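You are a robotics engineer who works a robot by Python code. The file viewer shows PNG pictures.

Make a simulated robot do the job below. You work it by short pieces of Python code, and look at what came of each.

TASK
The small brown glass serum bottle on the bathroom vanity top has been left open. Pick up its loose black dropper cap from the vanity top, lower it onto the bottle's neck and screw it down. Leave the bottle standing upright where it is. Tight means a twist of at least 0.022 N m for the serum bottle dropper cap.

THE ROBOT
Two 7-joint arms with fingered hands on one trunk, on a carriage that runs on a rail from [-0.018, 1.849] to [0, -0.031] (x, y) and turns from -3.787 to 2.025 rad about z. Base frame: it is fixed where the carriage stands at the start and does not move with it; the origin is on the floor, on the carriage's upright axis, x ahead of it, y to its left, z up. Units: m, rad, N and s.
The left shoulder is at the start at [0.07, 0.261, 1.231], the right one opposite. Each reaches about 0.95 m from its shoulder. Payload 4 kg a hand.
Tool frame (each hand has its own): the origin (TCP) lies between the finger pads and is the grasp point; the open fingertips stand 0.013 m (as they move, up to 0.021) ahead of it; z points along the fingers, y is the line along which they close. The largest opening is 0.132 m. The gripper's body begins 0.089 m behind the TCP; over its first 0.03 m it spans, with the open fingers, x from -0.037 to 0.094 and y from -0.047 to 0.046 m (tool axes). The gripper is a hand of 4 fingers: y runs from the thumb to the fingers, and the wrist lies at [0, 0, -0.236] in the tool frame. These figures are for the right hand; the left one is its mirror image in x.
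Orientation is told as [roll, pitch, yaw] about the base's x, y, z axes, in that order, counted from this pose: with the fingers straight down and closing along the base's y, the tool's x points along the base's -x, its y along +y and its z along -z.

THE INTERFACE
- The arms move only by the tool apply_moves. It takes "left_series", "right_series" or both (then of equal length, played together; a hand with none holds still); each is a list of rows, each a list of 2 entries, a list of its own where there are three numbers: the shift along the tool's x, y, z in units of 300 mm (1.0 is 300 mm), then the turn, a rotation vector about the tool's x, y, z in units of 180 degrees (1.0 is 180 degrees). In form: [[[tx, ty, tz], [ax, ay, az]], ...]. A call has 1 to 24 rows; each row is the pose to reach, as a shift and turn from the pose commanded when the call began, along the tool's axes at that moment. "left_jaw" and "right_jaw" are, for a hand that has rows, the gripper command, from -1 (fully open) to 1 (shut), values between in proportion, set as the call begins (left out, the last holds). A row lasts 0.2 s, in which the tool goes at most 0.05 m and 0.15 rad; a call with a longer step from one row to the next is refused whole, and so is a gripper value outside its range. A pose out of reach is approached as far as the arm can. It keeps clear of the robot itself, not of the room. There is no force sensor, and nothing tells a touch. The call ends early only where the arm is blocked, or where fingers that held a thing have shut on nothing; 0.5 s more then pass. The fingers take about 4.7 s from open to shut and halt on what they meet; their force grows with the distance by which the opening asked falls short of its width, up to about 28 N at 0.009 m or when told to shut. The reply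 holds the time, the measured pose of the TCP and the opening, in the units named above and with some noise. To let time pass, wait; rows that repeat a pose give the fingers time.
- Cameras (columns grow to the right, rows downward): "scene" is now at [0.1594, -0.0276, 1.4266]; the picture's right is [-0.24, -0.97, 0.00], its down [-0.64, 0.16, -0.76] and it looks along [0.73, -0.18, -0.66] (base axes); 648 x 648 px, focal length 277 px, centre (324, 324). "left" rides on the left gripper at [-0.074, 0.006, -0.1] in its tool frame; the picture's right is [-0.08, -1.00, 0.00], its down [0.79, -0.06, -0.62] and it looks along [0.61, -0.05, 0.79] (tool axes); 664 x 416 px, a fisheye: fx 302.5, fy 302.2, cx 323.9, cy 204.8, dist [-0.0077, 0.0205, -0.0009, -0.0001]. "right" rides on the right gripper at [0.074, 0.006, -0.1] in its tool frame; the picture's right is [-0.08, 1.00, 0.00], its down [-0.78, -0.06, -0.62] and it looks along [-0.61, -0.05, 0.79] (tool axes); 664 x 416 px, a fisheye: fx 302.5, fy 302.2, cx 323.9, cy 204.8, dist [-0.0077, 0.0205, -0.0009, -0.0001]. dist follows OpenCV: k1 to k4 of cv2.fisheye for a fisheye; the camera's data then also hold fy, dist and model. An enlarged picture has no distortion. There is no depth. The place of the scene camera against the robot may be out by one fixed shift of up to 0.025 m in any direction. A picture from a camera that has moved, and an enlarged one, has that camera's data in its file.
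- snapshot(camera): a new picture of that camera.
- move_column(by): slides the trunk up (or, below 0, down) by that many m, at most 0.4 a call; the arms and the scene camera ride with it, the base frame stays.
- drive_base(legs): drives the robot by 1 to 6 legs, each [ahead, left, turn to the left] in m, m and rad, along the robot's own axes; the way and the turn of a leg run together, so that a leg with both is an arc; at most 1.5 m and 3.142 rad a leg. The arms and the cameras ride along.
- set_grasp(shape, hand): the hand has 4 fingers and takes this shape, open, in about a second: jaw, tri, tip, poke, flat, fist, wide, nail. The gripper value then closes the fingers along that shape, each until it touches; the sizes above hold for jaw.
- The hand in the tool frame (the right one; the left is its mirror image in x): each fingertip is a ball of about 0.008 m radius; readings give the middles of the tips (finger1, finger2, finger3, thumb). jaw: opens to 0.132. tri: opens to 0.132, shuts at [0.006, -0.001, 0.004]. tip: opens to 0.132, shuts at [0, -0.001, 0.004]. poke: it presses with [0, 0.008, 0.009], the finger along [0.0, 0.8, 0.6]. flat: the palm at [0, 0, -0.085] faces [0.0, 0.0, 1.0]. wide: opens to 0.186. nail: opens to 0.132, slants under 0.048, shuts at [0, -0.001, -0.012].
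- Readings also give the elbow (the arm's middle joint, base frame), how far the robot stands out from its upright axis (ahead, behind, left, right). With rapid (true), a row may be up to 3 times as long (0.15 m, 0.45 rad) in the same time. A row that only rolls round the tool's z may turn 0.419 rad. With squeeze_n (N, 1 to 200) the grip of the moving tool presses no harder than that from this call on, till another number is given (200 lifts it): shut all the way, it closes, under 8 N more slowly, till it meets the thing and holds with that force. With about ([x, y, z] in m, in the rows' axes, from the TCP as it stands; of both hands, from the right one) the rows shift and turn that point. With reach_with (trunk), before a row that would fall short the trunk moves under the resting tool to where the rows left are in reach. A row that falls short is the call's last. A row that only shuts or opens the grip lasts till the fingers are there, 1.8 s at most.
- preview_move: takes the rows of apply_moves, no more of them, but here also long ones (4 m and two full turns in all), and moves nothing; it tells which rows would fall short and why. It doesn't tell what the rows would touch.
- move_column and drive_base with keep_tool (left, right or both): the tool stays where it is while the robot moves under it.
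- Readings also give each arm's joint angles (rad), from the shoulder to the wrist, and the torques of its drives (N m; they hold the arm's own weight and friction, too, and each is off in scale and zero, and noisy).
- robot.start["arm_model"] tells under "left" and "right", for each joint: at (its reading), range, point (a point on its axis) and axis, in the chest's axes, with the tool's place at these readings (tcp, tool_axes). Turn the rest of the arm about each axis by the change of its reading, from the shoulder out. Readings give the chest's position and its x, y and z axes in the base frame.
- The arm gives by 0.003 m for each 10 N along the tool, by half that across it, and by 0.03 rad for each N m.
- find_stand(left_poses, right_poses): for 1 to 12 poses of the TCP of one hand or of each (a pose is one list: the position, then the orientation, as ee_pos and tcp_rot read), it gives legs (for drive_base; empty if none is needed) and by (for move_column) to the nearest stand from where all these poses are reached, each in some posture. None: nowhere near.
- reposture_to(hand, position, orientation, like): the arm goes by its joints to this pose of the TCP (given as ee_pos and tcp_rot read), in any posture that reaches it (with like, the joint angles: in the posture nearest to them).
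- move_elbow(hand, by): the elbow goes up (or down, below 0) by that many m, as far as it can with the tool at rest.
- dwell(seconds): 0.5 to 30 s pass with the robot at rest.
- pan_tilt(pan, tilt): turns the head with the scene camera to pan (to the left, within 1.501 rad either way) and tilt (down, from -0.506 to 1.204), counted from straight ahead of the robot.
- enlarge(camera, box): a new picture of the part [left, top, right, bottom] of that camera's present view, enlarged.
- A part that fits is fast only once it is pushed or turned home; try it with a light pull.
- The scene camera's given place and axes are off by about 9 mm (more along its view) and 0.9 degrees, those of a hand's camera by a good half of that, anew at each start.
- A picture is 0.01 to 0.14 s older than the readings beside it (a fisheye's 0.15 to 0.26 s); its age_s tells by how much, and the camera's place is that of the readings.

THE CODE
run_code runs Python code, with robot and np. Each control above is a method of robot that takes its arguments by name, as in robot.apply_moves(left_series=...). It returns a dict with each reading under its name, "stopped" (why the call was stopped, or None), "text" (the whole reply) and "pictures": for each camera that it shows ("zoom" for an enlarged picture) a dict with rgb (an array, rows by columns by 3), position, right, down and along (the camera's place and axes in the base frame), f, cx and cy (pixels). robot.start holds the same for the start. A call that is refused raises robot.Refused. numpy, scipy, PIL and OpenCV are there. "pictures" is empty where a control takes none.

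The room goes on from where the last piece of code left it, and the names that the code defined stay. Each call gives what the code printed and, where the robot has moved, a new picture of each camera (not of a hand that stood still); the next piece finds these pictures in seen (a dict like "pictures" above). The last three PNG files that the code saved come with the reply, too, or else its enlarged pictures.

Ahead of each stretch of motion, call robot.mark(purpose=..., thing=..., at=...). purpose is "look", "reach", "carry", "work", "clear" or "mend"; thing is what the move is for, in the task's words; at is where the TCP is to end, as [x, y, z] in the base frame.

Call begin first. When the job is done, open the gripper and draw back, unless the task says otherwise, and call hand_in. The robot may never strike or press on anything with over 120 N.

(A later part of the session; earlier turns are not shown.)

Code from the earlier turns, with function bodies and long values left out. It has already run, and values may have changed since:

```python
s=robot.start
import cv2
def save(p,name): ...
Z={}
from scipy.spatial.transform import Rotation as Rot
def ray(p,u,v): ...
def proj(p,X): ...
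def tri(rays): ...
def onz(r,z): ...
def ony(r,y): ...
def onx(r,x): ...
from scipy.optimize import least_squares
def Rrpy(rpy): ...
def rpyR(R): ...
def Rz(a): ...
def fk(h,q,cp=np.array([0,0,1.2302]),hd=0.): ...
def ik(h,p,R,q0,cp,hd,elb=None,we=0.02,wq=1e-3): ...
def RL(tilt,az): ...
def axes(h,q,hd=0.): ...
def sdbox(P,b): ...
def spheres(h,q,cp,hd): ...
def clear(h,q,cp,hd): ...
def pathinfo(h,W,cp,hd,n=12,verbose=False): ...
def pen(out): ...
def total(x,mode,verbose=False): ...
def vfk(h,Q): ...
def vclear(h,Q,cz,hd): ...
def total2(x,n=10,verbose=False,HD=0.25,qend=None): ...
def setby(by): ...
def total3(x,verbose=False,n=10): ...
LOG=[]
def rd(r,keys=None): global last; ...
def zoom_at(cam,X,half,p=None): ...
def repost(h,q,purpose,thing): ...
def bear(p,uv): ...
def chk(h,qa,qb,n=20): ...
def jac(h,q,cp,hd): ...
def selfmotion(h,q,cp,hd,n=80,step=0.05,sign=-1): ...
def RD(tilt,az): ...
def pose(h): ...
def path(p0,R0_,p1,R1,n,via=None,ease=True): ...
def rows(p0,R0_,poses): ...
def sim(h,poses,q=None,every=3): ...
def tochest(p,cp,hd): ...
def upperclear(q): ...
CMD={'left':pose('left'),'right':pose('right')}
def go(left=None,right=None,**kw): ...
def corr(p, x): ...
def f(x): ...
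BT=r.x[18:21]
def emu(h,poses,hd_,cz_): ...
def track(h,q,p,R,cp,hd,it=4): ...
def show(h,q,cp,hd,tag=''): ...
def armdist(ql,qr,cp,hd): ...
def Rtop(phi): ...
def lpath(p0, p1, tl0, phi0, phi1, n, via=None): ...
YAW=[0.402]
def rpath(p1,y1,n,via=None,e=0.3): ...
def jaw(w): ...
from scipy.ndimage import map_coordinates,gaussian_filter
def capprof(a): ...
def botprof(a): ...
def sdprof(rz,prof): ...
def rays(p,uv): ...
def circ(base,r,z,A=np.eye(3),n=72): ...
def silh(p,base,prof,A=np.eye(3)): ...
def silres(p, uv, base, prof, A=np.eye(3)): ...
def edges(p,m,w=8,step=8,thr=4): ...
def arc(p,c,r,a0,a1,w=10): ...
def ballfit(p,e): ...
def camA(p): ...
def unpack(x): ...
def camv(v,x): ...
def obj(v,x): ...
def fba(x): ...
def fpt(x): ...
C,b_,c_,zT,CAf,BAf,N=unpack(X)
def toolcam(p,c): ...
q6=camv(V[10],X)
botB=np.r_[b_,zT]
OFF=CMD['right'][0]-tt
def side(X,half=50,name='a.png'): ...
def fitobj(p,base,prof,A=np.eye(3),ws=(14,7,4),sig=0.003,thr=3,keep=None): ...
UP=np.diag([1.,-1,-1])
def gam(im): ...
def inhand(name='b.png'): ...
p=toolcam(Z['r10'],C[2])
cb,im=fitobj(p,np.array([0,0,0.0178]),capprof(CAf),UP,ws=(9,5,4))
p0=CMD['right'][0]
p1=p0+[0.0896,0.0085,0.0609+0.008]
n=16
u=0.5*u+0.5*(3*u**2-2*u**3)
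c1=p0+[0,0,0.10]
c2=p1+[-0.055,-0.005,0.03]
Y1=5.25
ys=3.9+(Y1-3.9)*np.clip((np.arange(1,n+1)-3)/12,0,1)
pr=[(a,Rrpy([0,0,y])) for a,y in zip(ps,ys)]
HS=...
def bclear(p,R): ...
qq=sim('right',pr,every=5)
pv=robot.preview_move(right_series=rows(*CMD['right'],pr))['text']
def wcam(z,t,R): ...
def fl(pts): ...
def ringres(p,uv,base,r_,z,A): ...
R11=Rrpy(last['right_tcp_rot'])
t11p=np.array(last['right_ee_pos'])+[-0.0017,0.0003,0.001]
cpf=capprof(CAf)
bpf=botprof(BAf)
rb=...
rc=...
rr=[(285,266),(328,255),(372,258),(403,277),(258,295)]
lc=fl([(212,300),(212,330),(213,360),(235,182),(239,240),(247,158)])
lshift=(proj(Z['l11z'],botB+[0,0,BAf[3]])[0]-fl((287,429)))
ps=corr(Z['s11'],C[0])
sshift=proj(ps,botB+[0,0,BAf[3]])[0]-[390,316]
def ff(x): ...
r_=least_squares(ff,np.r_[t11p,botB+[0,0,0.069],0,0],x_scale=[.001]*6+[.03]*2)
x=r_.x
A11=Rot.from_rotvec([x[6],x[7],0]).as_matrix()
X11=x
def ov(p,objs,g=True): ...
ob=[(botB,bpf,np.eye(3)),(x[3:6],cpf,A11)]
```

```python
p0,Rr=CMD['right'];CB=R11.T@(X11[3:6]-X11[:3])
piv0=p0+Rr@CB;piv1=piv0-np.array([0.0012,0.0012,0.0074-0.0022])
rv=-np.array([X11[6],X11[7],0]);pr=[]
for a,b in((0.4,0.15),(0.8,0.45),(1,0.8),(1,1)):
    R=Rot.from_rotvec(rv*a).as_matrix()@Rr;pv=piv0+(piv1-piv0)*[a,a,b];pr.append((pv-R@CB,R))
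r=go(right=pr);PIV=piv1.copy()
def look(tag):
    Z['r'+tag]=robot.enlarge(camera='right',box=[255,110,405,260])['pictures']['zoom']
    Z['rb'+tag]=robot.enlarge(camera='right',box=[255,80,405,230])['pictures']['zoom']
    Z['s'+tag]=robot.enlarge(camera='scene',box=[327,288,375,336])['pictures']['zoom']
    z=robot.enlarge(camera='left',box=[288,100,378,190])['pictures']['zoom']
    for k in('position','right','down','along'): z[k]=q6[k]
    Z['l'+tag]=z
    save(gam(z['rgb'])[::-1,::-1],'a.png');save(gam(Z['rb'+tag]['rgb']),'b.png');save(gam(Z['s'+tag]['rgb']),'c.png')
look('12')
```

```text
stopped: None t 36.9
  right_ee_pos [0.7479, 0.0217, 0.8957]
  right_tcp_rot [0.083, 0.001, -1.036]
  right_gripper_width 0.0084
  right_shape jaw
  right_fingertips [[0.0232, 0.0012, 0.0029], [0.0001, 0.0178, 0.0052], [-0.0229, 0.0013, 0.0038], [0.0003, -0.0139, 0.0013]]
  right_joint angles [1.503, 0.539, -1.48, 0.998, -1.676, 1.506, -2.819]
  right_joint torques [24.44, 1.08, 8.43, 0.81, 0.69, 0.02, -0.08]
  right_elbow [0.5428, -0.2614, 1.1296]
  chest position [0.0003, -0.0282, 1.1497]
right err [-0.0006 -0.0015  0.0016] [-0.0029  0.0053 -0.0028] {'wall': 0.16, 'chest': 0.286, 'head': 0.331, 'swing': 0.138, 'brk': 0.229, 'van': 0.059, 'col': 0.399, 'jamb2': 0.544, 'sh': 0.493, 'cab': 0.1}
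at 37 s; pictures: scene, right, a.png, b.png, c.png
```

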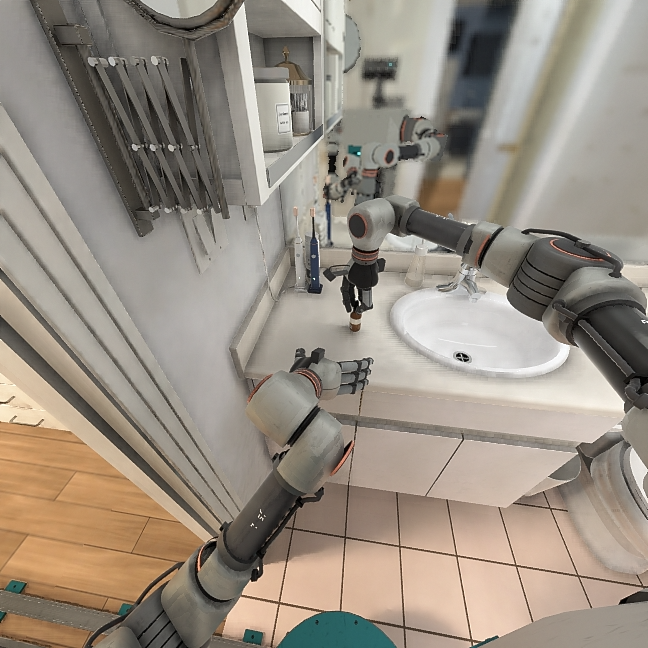

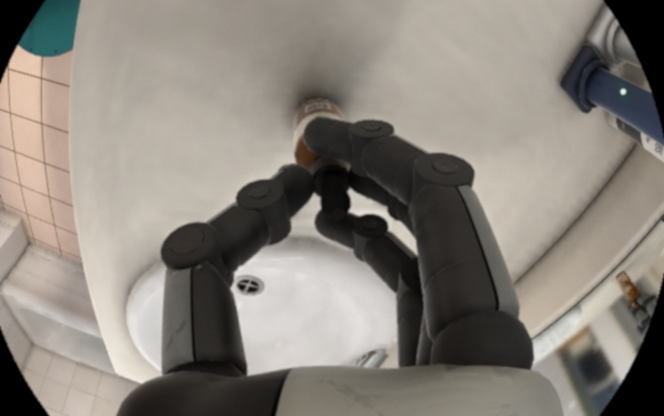

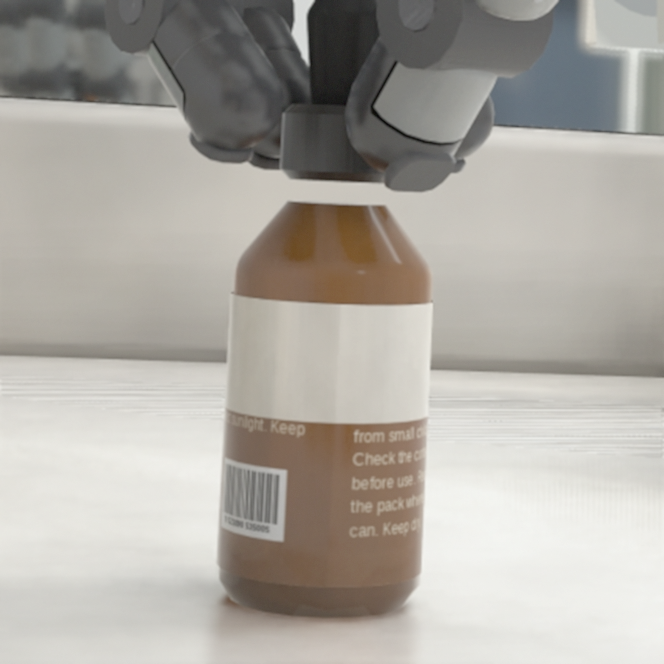

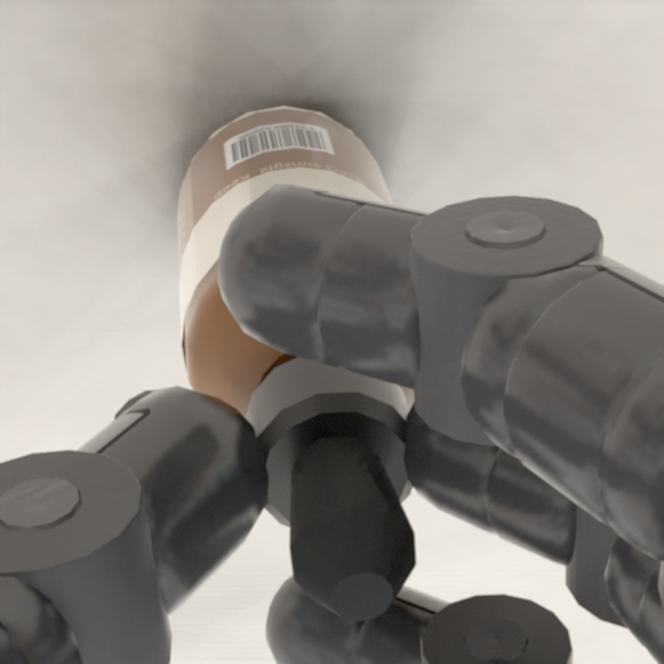

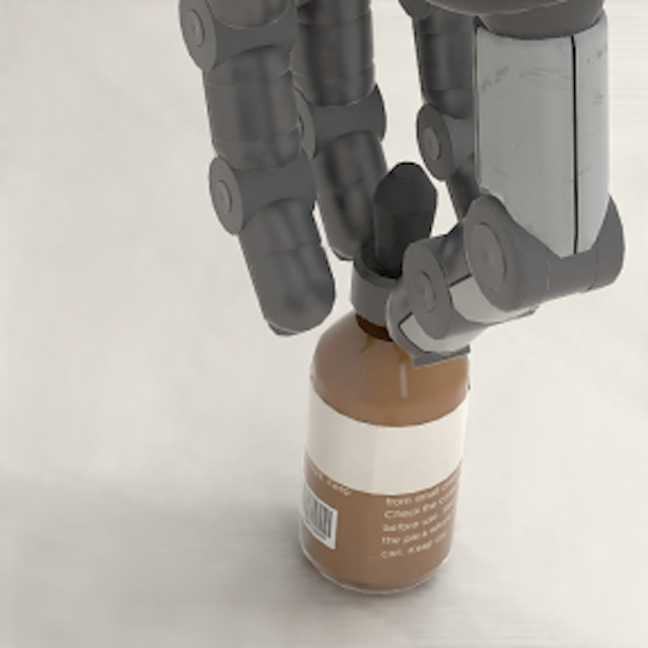

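```python
def fitbottle_tool(z,pts,R,t0):
    r_=least_squares(lambda t:np.r_[silres(wcam(z,t,R),np.array(pts,float),botB,bpf)/2,(t-t0)/[0.003,0.003,0.0004]],t0,x_scale=0.001);return r_.x,r_.cost
R12=Rrpy(last['right_tcp_rot'])
t12,c=fitbottle_tool(Z['rb12'],[(178,205),(184,175),(212,134),(245,113),(283,105),(325,113),(358,136),(385,180),(178,250),(181,340),(188,378),(208,398),(412,402)],R12,X11[:3]+np.array(last['right_ee_pos'])-LOG[-2]['right_ee_pos'])
print(t12,c,'cap base - neck',t12+R12@CB-botB-[0,0,BAf[3]],'axis',R12@R11.T@A11[:,2])
save(ov(wcam(Z['rb12'],t12,R12),[(botB,bpf,np.eye(3)),(t12+R12@CB,cpf,R12@R11.T@A11)]),'a.png')
def grav(q):
    t,R,p=fk('right',q);ax=axes('right',q);j6=p[4]+ax[4]*np.dot(p[5]-p[4],ax[4]);cols=[]
    for X,nj in((p[2],2),(p[3],3),(p[4],4),(j6,5),(p[5],6),(t+R@[0,0,-0.12],7),(t,7)):
        v=np.array([np.cross(ax[i],X-p[i])[2] if i<nj else 0 for i in range(7)]);cols.append(v)
    return np.array(cols).T
for l in [s]+LOG[:1]+LOG[8:]:
    G=grav(np.array(l['right_joint angles']));tau=G[:,:6]@[15,10,12,6,4,7]
    print(l['time_s'],l['right_ee_pos'][2],np.array(l['right_joint torques']),'res',(l['right_joint torques']-tau).round(2)[[0,2,4]],'lever',G[[0,2,4],6].round(3))
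```

```text
[0.7463 0.0224 0.8946] 22.785706660945422 cap base - neck [0.0003 0.001  0.0049] axis [0.0058 0.0001 1.    ]
0.0 1.135 [19.41  0.3   9.07  0.26  0.67  0.01 -0.05] res [3.79 1.72 0.01] lever [0.423 0.319 0.06 ]
1.5 1.0544 [18.68  1.1   8.72 -0.01  0.64 -0.04 -0.04] res [ 3.07  1.37 -0.02] lever [0.423 0.319 0.06 ]
20.6 1.054 [19.4   0.38  8.8   0.05  0.76  0.08 -0.05] res [3.78 1.44 0.1 ] lever [0.423 0.32  0.06 ]
24.5 0.9499 [23.06  1.03  9.29  0.89  0.76  0.08  0.01] res [4.66 1.33 0.05] lever [0.523 0.36  0.064]
28.2 0.8779 [24.96  0.37  8.75  0.71  0.65  0.1  -0.13] res [ 5.66  0.96 -0.07] lever [0.554 0.358 0.066]
30.1 0.8321 [23.59  1.01  8.72  1.21  0.7   0.03 -0.05] res [ 4.33  1.04 -0.01] lever [0.555 0.353 0.066]
30.9 0.8298 [23.83  1.63  9.33  2.06  0.75  0.01 -0.08] res [4.57 1.66 0.03] lever [0.555 0.353 0.066]
32.0 0.8298 [23.84  1.21  9.1   1.19  0.81  0.02 -0.06] res [4.58 1.43 0.09] lever [0.555 0.353 0.066]
35.8 0.8992 [26.79  1.19  7.84  1.29  0.73 -0.08 -0.06] res [5.35 1.55 0.02] lever [0.639 0.302 0.064]
36.9 0.8957 [24.44  1.08  8.43  0.81  0.69  0.02 -0.08] res [ 3.59  1.51 -0.  ] lever [0.637 0.339 0.059]
at 37 s; pictures: a.png
```

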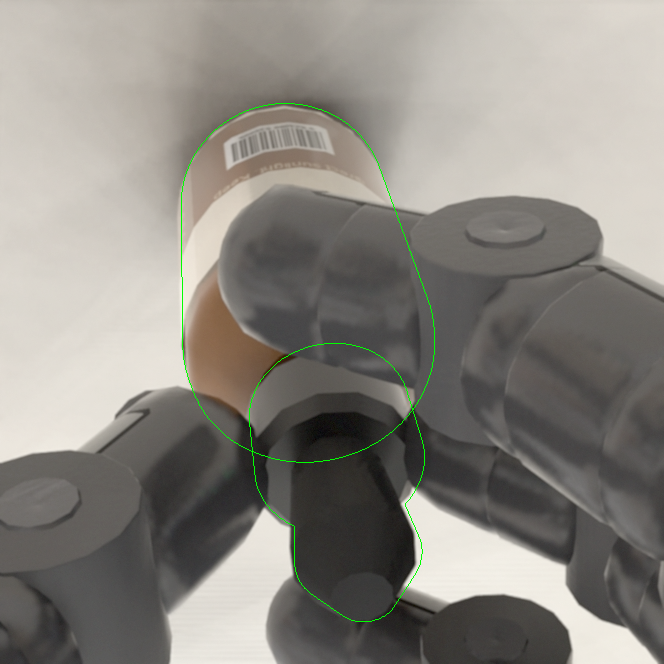

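```python
def force(l=None):
    l=l or last;G=grav(np.array(l['right_joint angles']));res=l['right_joint torques']-G[:,:6]@[15,10,12,6,4,7]*np.array([1.235,1,1.19,1,1.03,1,1])
    print('press N (j1,j3,j5)',(-res[[0,2,4]]/G[[0,2,4],6]).round(1),'tau7',l['right_joint torques'][6])
RT0=CMD['right'][1].copy();TW=[0.]
def tw(a,dz=0.,dxy=(0,0),n=None):
    global PIV
    n=n or max(2,int(np.ceil(abs(a)/0.145)));out=[]
    for i in range(1,n+1):
        R=Rz(-(TW[0]+a*i/n))@RT0;out.append((PIV+np.r_[dxy,dz]*i/n-R@CB,R))
    TW[0]+=a;PIV=PIV+np.r_[dxy,dz];return out
force()
r=go(right=tw(0,-0.0048,(-0.0003,-0.0002),n=4));force();look('13')
```

```text
press N (j1,j3,j5) [ 2.  -0.6  0.4] tau7 -0.08
stopped: None t 37.9
  right_ee_pos [0.7453, 0.0228, 0.8925]
  right_tcp_rot [0.089, 0.005, -1.037]
  right_gripper_width 0.0077
  right_shape jaw
  right_fingertips [[0.0232, 0.0012, 0.0029], [0.0005, 0.017, 0.0058], [-0.0229, 0.0013, 0.0038], [-0.0002, -0.0142, 0.004]]
  right_joint angles [1.499, 0.543, -1.48, 1.005, -1.677, 1.499, -2.815]
  right_joint torques [19.05, 0.87, 5.91, 0.98, 0.31, 0.3, -0.06]
  right_elbow [0.5387, -0.2608, 1.1322]
  chest position [0.0002, -0.0267, 1.1498]
right err [-0.0029 -0.0002  0.0032] [ 0.0036  0.0022 -0.0039] {'wall': 0.159, 'chest': 0.287, 'head': 0.332, 'swing': 0.14, 'brk': 0.229, 'van': 0.056, 'col': 0.4, 'jamb2': 0.544, 'sh': 0.491, 'cab': 0.101}
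press N (j1,j3,j5) [10.4  6.9  6.8] tau7 -0.06
at 38 s; pictures: scene, a.png, b.png, c.png
```

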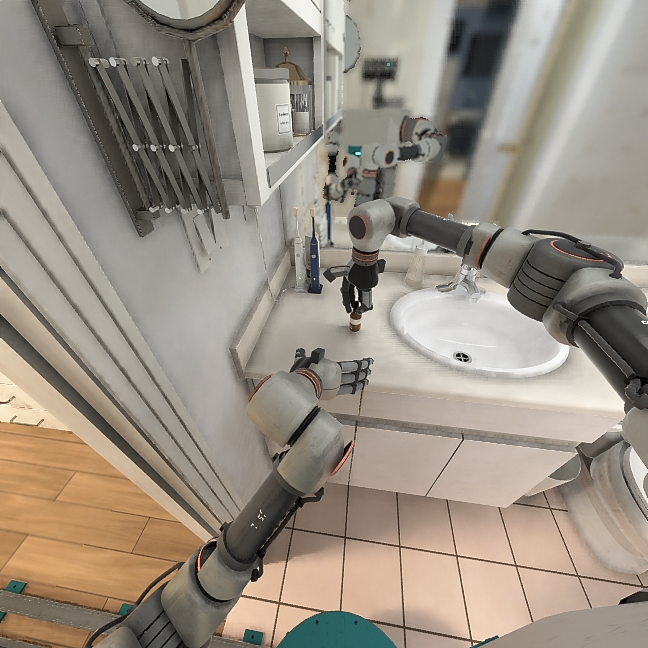

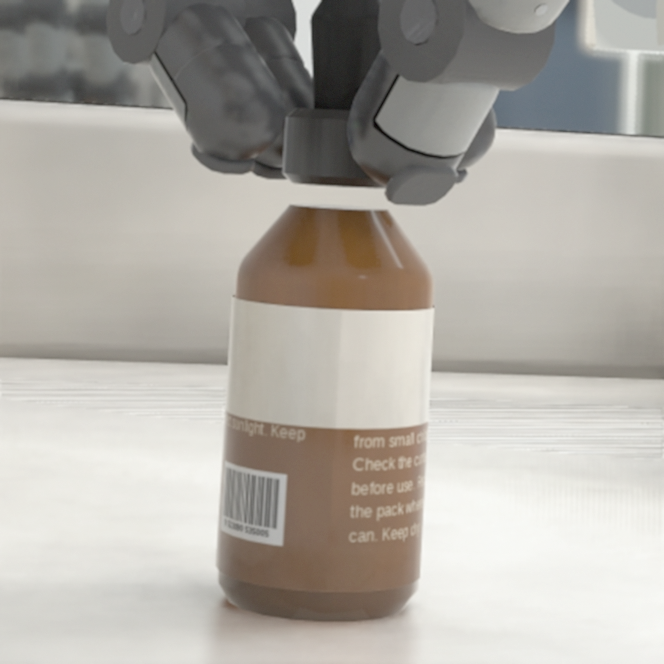

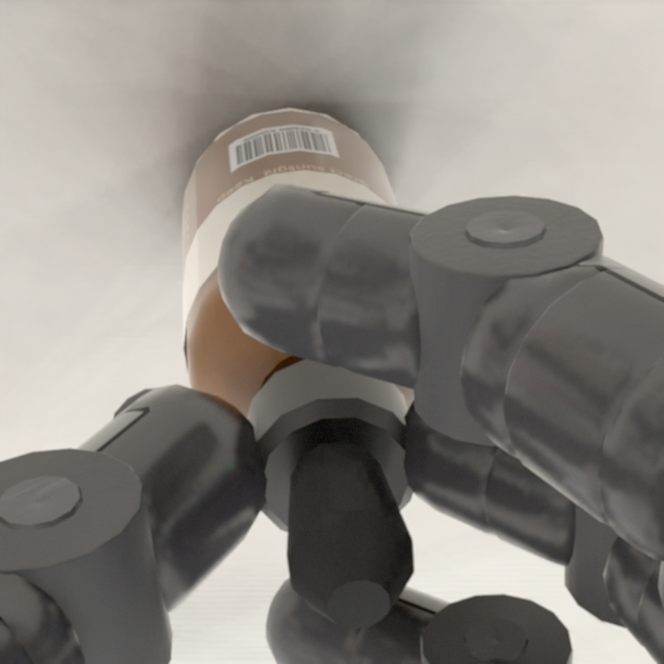

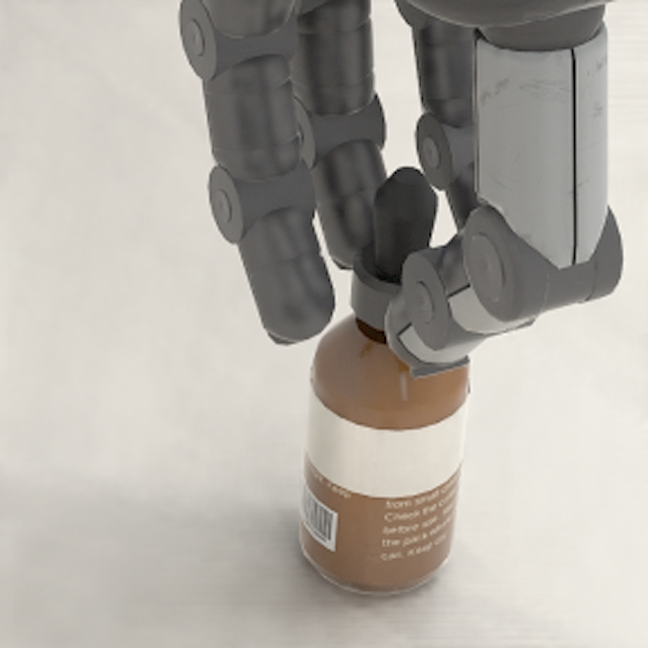

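```python
robot.mark(purpose='work',thing='dropper cap',at=[float(x) for x in CMD['right'][0]-[0,0,0.003]])
pr=tw(np.pi/2,-0.0002)
print(robot.preview_move(right_series=rows(*CMD['right'],pr))['text'])
r=go(right=pr);force();look('14')
```

```text
every row is in reach
right fingertips at the last pose, as now bent (base frame): [[0.768, 0.039, 0.886], [0.757, 0.013, 0.885], [0.729, 0.015, 0.886], [0.741, 0.04, 0.884]]
stopped: None t 40.6
  right_ee_pos [0.7479, 0.0285, 0.8923]
  right_tcp_rot [0.086, -0.001, -2.604]
  right_gripper_width 0.0076
  right_shape jaw
  right_fingertips [[0.0232, 0.0012, 0.0029], [0.0005, 0.017, 0.0058], [-0.0229, 0.0013, 0.0038], [-0.0002, -0.0142, 0.004]]
  right_joint angles [1.51, 0.436, -1.48, 0.871, -1.737, 1.609, -1.278]
  right_joint torques [21.66, 0.44, 5.87, 1.7, 0.7, -0.05, -0.08]
  right_elbow [0.5394, -0.2197, 1.1296]
  chest position [0.0003, -0.0269, 1.1497]
right err [-0.0008 -0.0003  0.0032] [ 0.0017  0.0031 -0.0001] {'wall': 0.164, 'chest': 0.274, 'head': 0.313, 'swing': 0.131, 'brk': 0.219, 'van': 0.056, 'col': 0.386, 'jamb2': 0.544, 'sh': 0.513, 'cab': 0.073}
press N (j1,j3,j5) [ 7.7  5.6 -0.8] tau7 -0.08
at 41 s; pictures: scene, right, a.png, b.png, c.png
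```

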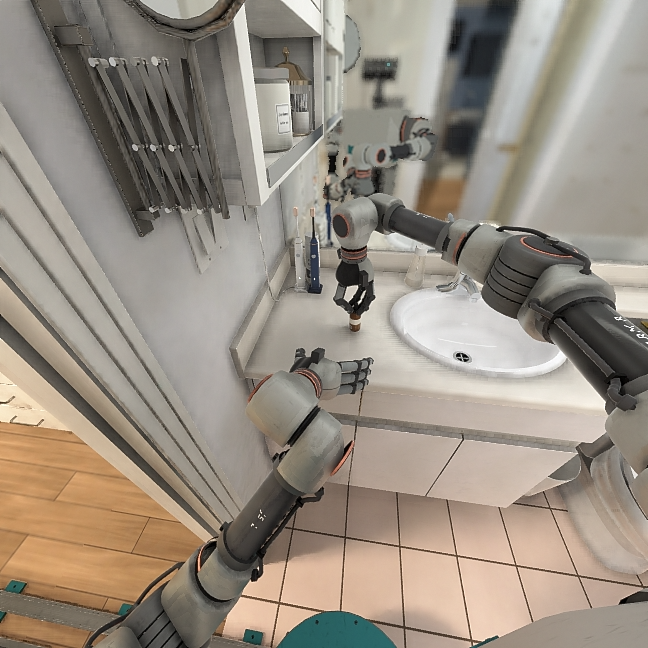

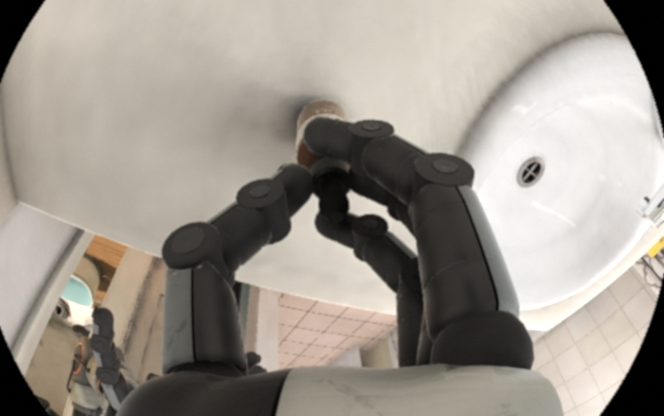

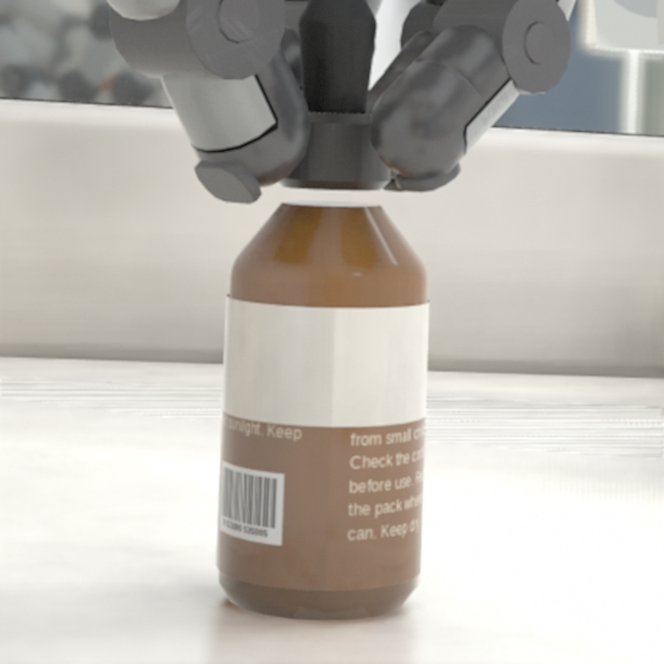

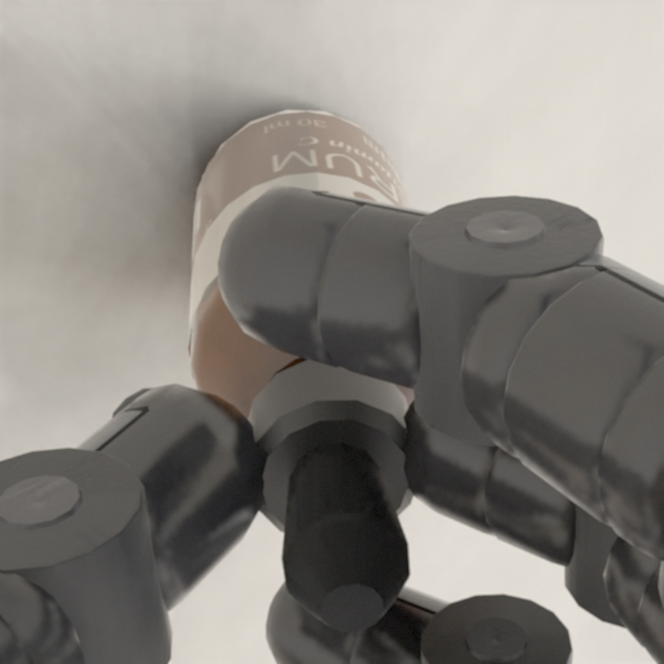

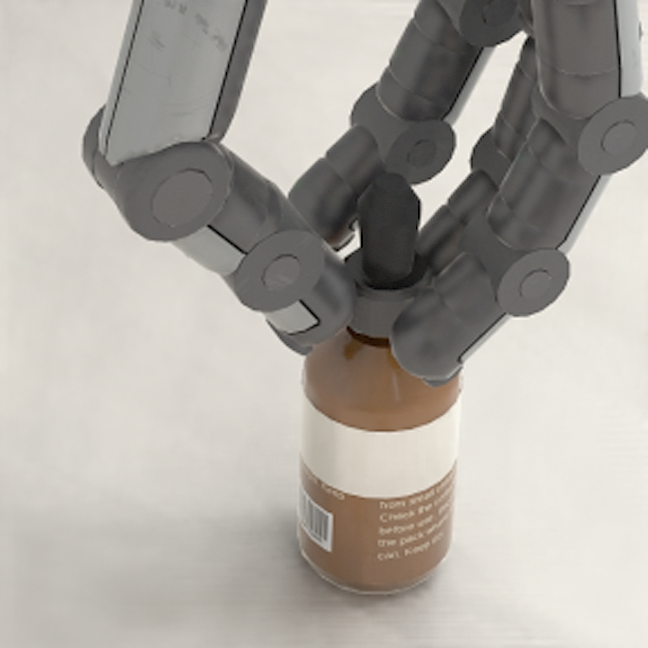

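```python
pr=tw(np.radians(172),-0.0014,(0,-0.0003))
pv=robot.preview_move(right_series=rows(*CMD['right'],pr))['text'];print(pv);qq=sim('right',pr,every=7)
if pv.startswith('every'):
    r=go(right=pr);force();look('15')
```

```text
every row is in reach
right fingertips at the last pose, as now bent (base frame): [[0.735, 0.009, 0.884], [0.742, 0.036, 0.884], [0.77, 0.038, 0.884], [0.762, 0.012, 0.883]]
0 [0.749 0.029 0.889] [ 1.51  0.43 -1.48  0.85 -1.74  1.62 -1.15] [ 0.54  -0.216  1.13 ] {'wall': 0.161, 'van': 0.052, 'chest': 0.272, 'brk': 0.223, 'cab': 0.075, 'swing': 0.135}
7 [0.753 0.029 0.889] [ 1.49  0.37 -1.44  0.69 -1.72  1.67 -0.25] [ 0.538 -0.196  1.126] {'wall': 0.168, 'van': 0.052, 'chest': 0.266, 'brk': 0.245, 'cab': 0.077, 'swing': 0.142}
14 [0.755 0.026 0.888] [ 1.47  0.4  -1.38  0.68 -1.69  1.66  0.71] [ 0.539 -0.206  1.119] {'wall': 0.194, 'van': 0.052, 'chest': 0.269, 'brk': 0.264, 'cab': 0.093, 'swing': 0.153}
20 [0.754 0.023 0.888] [ 1.44  0.47 -1.34  0.79 -1.68  1.61  1.61] [ 0.539 -0.234  1.112] {'wall': 0.163, 'van': 0.051, 'chest': 0.277, 'brk': 0.265, 'cab': 0.109, 'swing': 0.157}
stopped: None t 45.3
  right_ee_pos [0.7518, 0.0217, 0.8916]
  right_tcp_rot [0.087, 0.0, 0.682]
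  right_gripper_width 0.0076
  right_shape jaw
  right_fingertips [[0.0232, 0.0012, 0.0029], [0.0005, 0.017, 0.0058], [-0.0229, 0.0013, 0.0038], [-0.0002, -0.0142, 0.004]]
  right_joint angles [1.447, 0.473, -1.356, 0.803, -1.672, 1.606, 1.607]
  right_joint torques [22.44, 1.13, 5.85, 0.85, 0.14, -0.11, -0.07]
  right_elbow [0.5372, -0.2375, 1.1103]
  chest position [0.0002, -0.0267, 1.1497]
right err [-0.0026 -0.001   0.0039] [-0.0011 -0.0019  0.0047] {'wall': 0.161, 'chest': 0.277, 'head': 0.324, 'swing': 0.153, 'brk': 0.262, 'van': 0.053, 'col': 0.39, 'jamb2': 0.544, 'sh': 0.491, 'cab': 0.105}
press N (j1,j3,j5) [6.4 4.2 7.8] tau7 -0.07
at 45 s; pictures: scene, right, a.png, b.png, c.png
```

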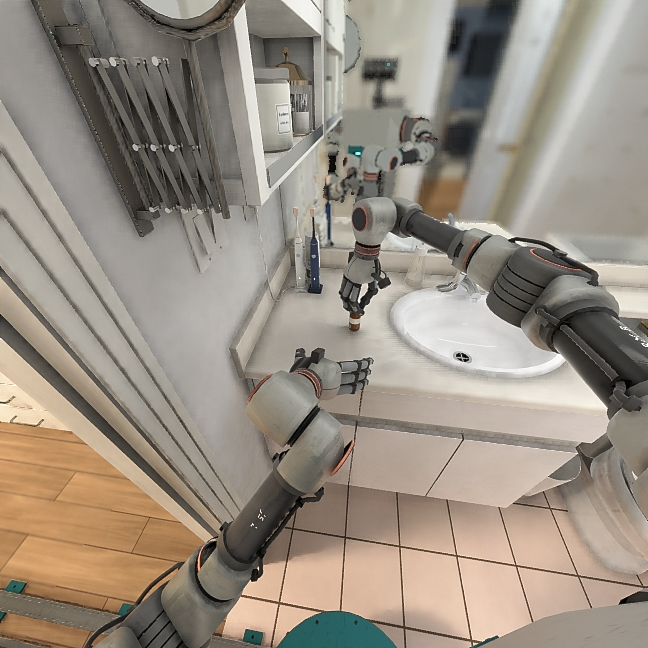

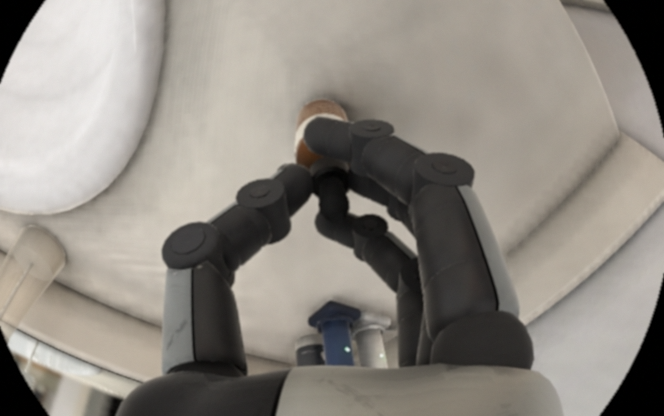

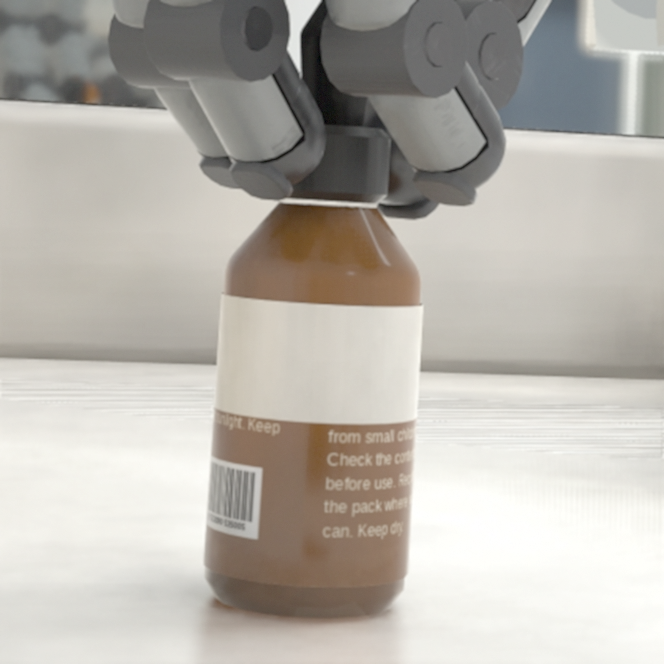

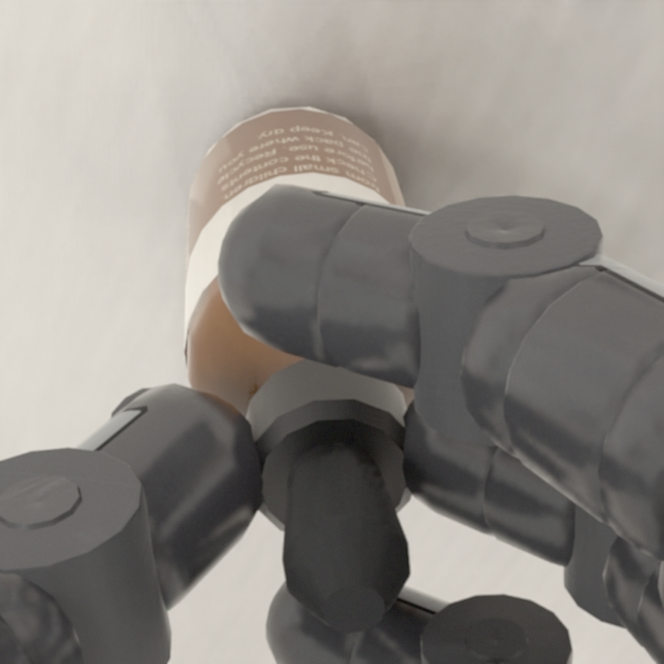

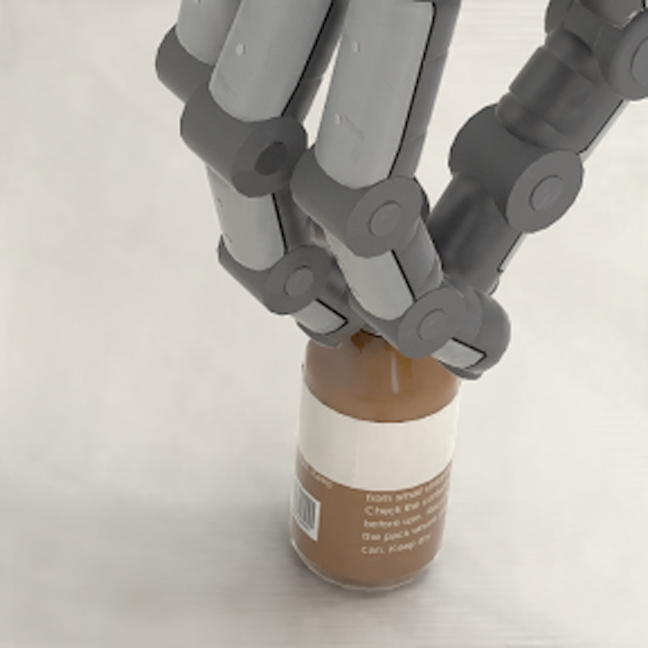

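```python
from scipy.signal import correlate
BPF=np.array([[0,0],[0.0137,0],[0.0161,0.0038],[0.0161,0.0485],[0.0155,0.0515],[0.0079,0.0609],[0,0.0609]])
def Aof(x): return Rot.from_rotvec([x[3],x[4],0]).as_matrix()
def vedges(p,x,w,zr,thr=3):
    A=Aof(x);e=edges(p,silh(p,x[:3],BPF,A),w,step=4,thr=thr)
    o,D=rays(p,e);a=A[:,2];w0=o-x[:3];da=D@a
    h=((w0@a)-da*(D@w0))/(1-da**2)
    return e[np.any([(h>a_)&(h<b2) for a_,b2 in zr],0)]
def fitview(p,x0,zr,sig):
    x=x0.copy()
    for w in(16,8,4,3):
        e=vedges(p,x,w,zr)
        x=least_squares(lambda y:np.r_[silres(p,e,y[:3],BPF,Aof(y)),(y-x0)/sig],x,loss='soft_l1',x_scale=[.001]*3+[.02]*2).x
    return x,e
ZL=[(0.001,0.024),(0.048,0.0595)];ZS=[(-0.02,0.024),(0.048,0.058)]
def shiftcam(p,d): q=dict(p);q['position']=p['position']+d;return q
x0=np.r_[botB,0,0]
xl,_=fitview(Z['l12'],x0,ZL,[.002,.002,.002,.001,.001]);xs,_=fitview(corr(Z['s12'],C[0]),x0+[0,-0.0025,0,0,0],ZS,[.002,.002,.002,.001,.001])
DL=botB-xl[:3];DS=botB-xs[:3];print(DL,DS)
def unwrap(p,x):
    th=np.radians(np.arange(100,240,0.25));zz=np.arange(0.006,0.028,0.00015);T,H=np.meshgrid(th,zz)
    W=x[:3]+np.c_[0.0162*np.cos(T.ravel()),0.0162*np.sin(T.ravel()),H.ravel()]@Aof(x).T;uv=proj(p,W)-0.5
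    g=map_coordinates(p['rgb'][...,2].astype(np.float32),[uv[:,1],uv[:,0]],order=1).reshape(T.shape);return g-gaussian_filter(g,12)
BX={}
def bottle(tag,x0):
    pl_=shiftcam(Z['l'+tag],DL);ps_=shiftcam(corr(Z['s'+tag],C[0]),DS)
    a,el=fitview(pl_,x0,ZL,[.002,.004,.002,.05,.02]);b,es=fitview(ps_,a,ZS,[.004,.004,.002,.05,.05])
    def f(y): return np.r_[silres(shiftcam(pl_,[y[6],0,0]),el,y[:3],BPF,Aof(y)),silres(shiftcam(ps_,[0,y[5],0]),es,y[:3],BPF,Aof(y)),y[5]/0.001,y[6]/0.003]
    x=least_squares(f,np.r_[a,0,0],loss='soft_l1',x_scale=[.001]*3+[.02]*2+[.001]*2).x[:5]
    U=unwrap(pl_,x);BX[tag]=(x,U);U0=BX['12'][1]
    m=cv2.matchTemplate(U,U0[8:-8,300:460],cv2.TM_CCOEFF_NORMED);k=np.unravel_index(m.argmax(),m.shape)
    d=x-BX['12'][0]
    print(tag,'base mm',(d[:3]*1000).round(1),'lean at cap mm',(np.array([d[4],-d[3]])*72).round(1),'turned cw deg',(300-k[1])*0.25,'match',m.max().round(2),'abs tilt',np.degrees(x[3:]).round(1));return x
x=x0
for t in('12','13','14','15'): x=bottle(t,x)
def gap(tag,name='d.png'):
    z=robot.enlarge(camera='left',box=[313,150,353,175])['pictures']['zoom'];Z['g'+tag]=z;save(gam(z['rgb'])[::-1,::-1],name);print('px/mm',z['f']/0.338/1000)
gap('15')
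```

```text
[-0.0051  0.0018  0.0002] [-0.0044  0.0037  0.0053]
12 base mm [0. 0. 0.] lean at cap mm [ 0. -0.] turned cw deg 0.0 match 1.0 abs tilt [-0.2  1.7]
13 base mm [ 0.8  0.2 -0.7] lean at cap mm [-1.1 -0.5] turned cw deg -0.5 match 0.98 abs tilt [0.1 0.9]
14 base mm [ 0.5  0.3 -0.1] lean at cap mm [-2.7  1.5] turned cw deg -1.25 match 0.98 abs tilt [-1.4 -0.5]
15 base mm [ 1.8  2.1 -0.4] lean at cap mm [-2.6 -0.5] turned cw deg 6.75 match 0.95 abs tilt [ 0.2 -0.4]
px/mm 7.328402366863905
at 45 s; pictures: d.png
```

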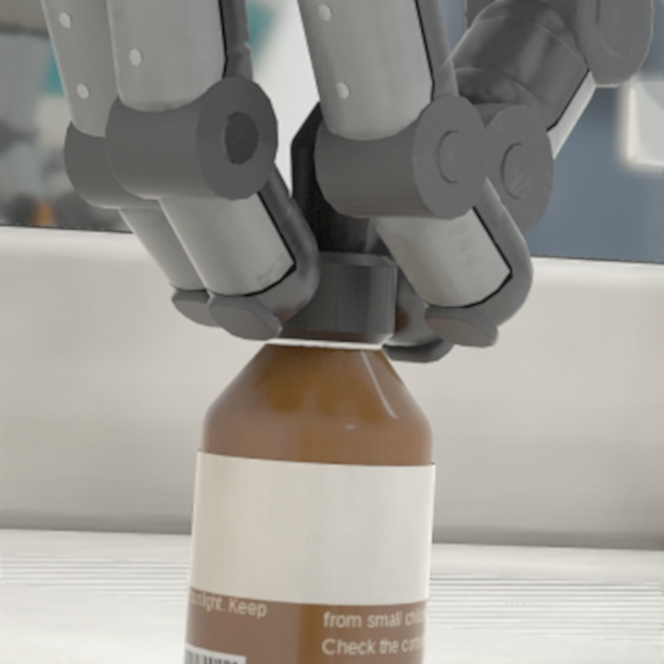

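```python
CB=np.array([0.0003,0.0017,0.0153]);PIV=CMD['right'][0]+CMD['right'][1]@CB
pr=tw(np.radians(3),-0.0026,(-0.0012,0.0005),n=2)+tw(np.radians(24),-0.0003)
r=go(right=pr);force();look('16');x=bottle('16',x);gap('16','c.png')
```

```text
stopped: None t 46.7
  right_ee_pos [0.7502, 0.0219, 0.8889]
  right_tcp_rot [0.089, -0.001, 0.211]
  right_gripper_width 0.0075
  right_shape jaw
  right_fingertips [[0.0232, 0.0012, 0.0029], [0.0005, 0.017, 0.0058], [-0.0229, 0.0013, 0.0038], [-0.0002, -0.0142, 0.004]]
  right_joint angles [1.433, 0.508, -1.344, 0.88, -1.688, 1.569, 2.117]
  right_joint torques [19.98, 2.94, 5.51, 1.07, -0.16, 0.19, 0.03]
  right_elbow [0.539, -0.252, 1.1098]
  chest position [-0.0001, -0.0266, 1.1497]
right err [-0.0018 -0.0006  0.0041] [ 0.0003 -0.0018  0.005 ] {'wall': 0.156, 'chest': 0.281, 'head': 0.331, 'swing': 0.154, 'brk': 0.256, 'van': 0.052, 'col': 0.394, 'jamb2': 0.544, 'sh': 0.488, 'cab': 0.111}
press N (j1,j3,j5) [ 9.6  6.4 11.6] tau7 0.03
16 base mm [ 2.6  1.9 -0.7] lean at cap mm [-2.8 -0.4] turned cw deg 8.5 match 0.95 abs tilt [ 0.1 -0.5]
px/mm 7.328402366863905
at 47 s; pictures: scene, right, a.png, b.png, c.png
```

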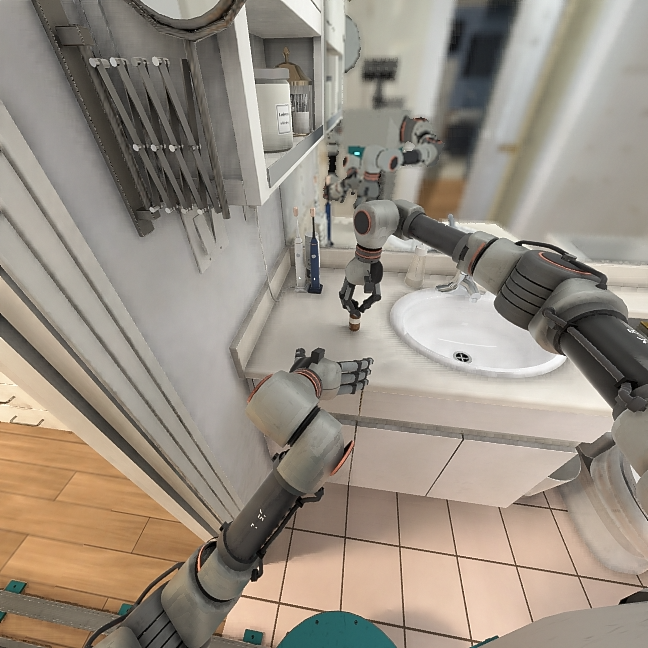

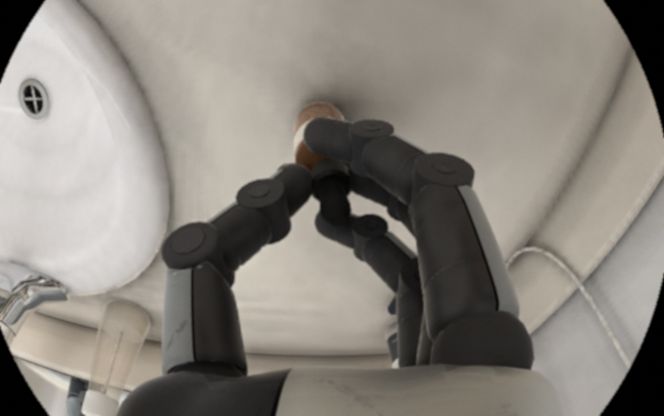

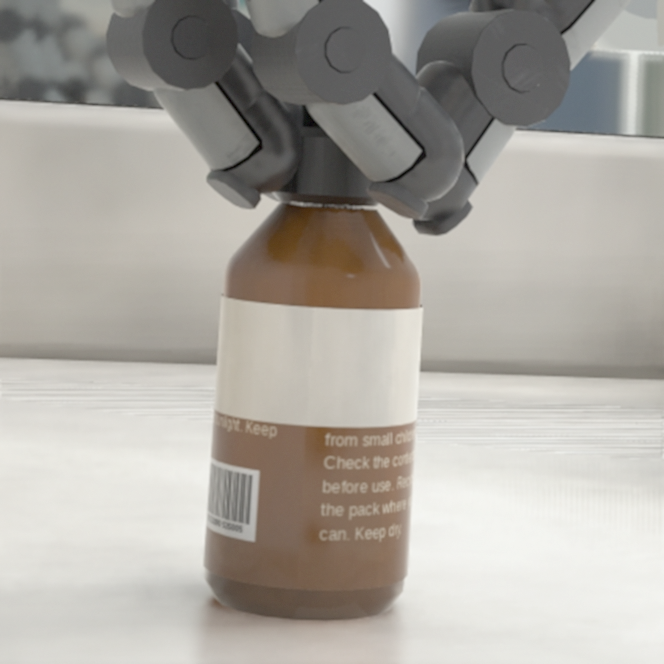

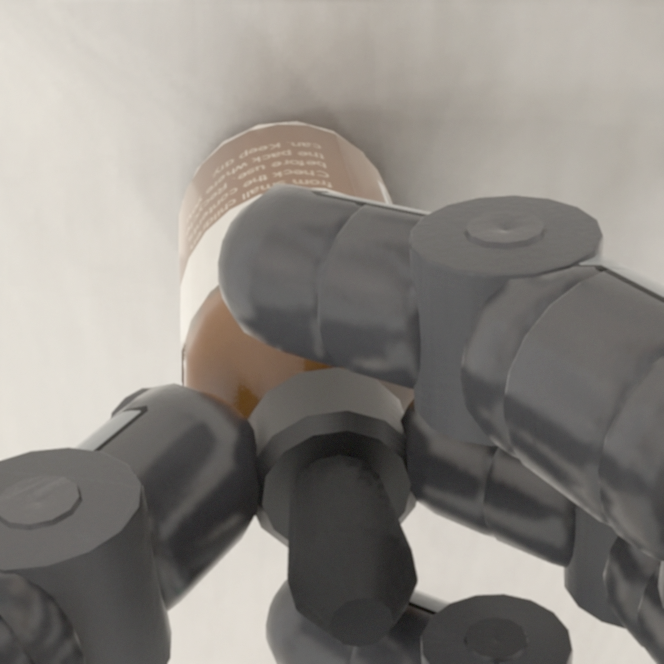

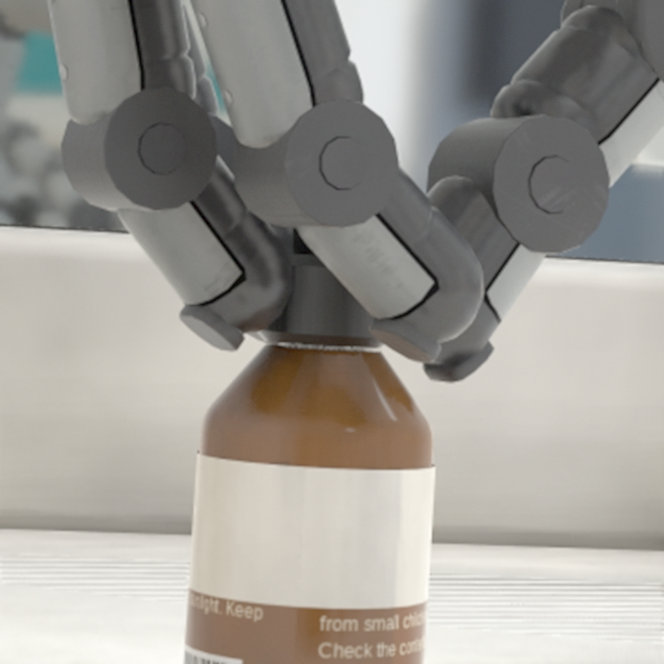

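```python
r=go(right=tw(0,0.0032,n=2));force()
r=robot.set_grasp(shape='tip',hand='right');rd(r,['right_'])
look('17');x=bottle('17',x);gap('17','c.png')
```

```text
stopped: None t 47.4
  right_ee_pos [0.752, 0.0207, 0.8898]
  right_tcp_rot [0.089, 0.001, 0.211]
  right_gripper_width 0.0073
  right_shape jaw
  right_fingertips [[0.0232, 0.0012, 0.0029], [0.0005, 0.017, 0.0058], [-0.0229, 0.0013, 0.0038], [-0.0005, -0.0147, 0.0032]]
  right_joint angles [1.435, 0.506, -1.344, 0.874, -1.688, 1.574, 2.115]
  right_joint torques [23.51, 1.65, 6.46, 1.13, 0.29, 0.14, -0.06]
  right_elbow [0.539, -0.2486, 1.1084]
  chest position [0.0005, -0.0266, 1.1496]
right err [-0.     -0.0018  0.0018] [-0.0001  0.0002  0.005 ] {'wall': 0.157, 'chest': 0.281, 'head': 0.331, 'swing': 0.153, 'brk': 0.257, 'van': 0.053, 'col': 0.394, 'jamb2': 0.544, 'sh': 0.488, 'cab': 0.111}
press N (j1,j3,j5) [4.2 3.3 6.1] tau7 -0.06
stopped: None t 48.3
  right_ee_pos [0.7524, 0.0199, 0.8876]
  right_tcp_rot [0.086, 0.003, 0.211]
  right_gripper_width 0.1308
  right_shape tip
  right_fingertips [[0.0223, 0.0944, -0.0057], [0.0007, 0.0706, 0.0058], [-0.023, 0.0952, -0.0066], [0.0002, -0.0695, 0.0065]]
  right_joint angles [1.433, 0.506, -1.344, 0.874, -1.689, 1.573, 2.115]
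  right_joint torques [26.89, 0.61, 7.56, 2.25, 0.85, 0.01, -0.01]
  right_elbow [0.539, -0.2486, 1.1084]
17 base mm [2.  2.1 0.3] lean at cap mm [-1.9 -0.2] turned cw deg 13.0 match 0.97 abs tilt [-0.1  0.2]
px/mm 7.328402366863905
at 48 s; pictures: scene, right, a.png, b.png, c.png
```

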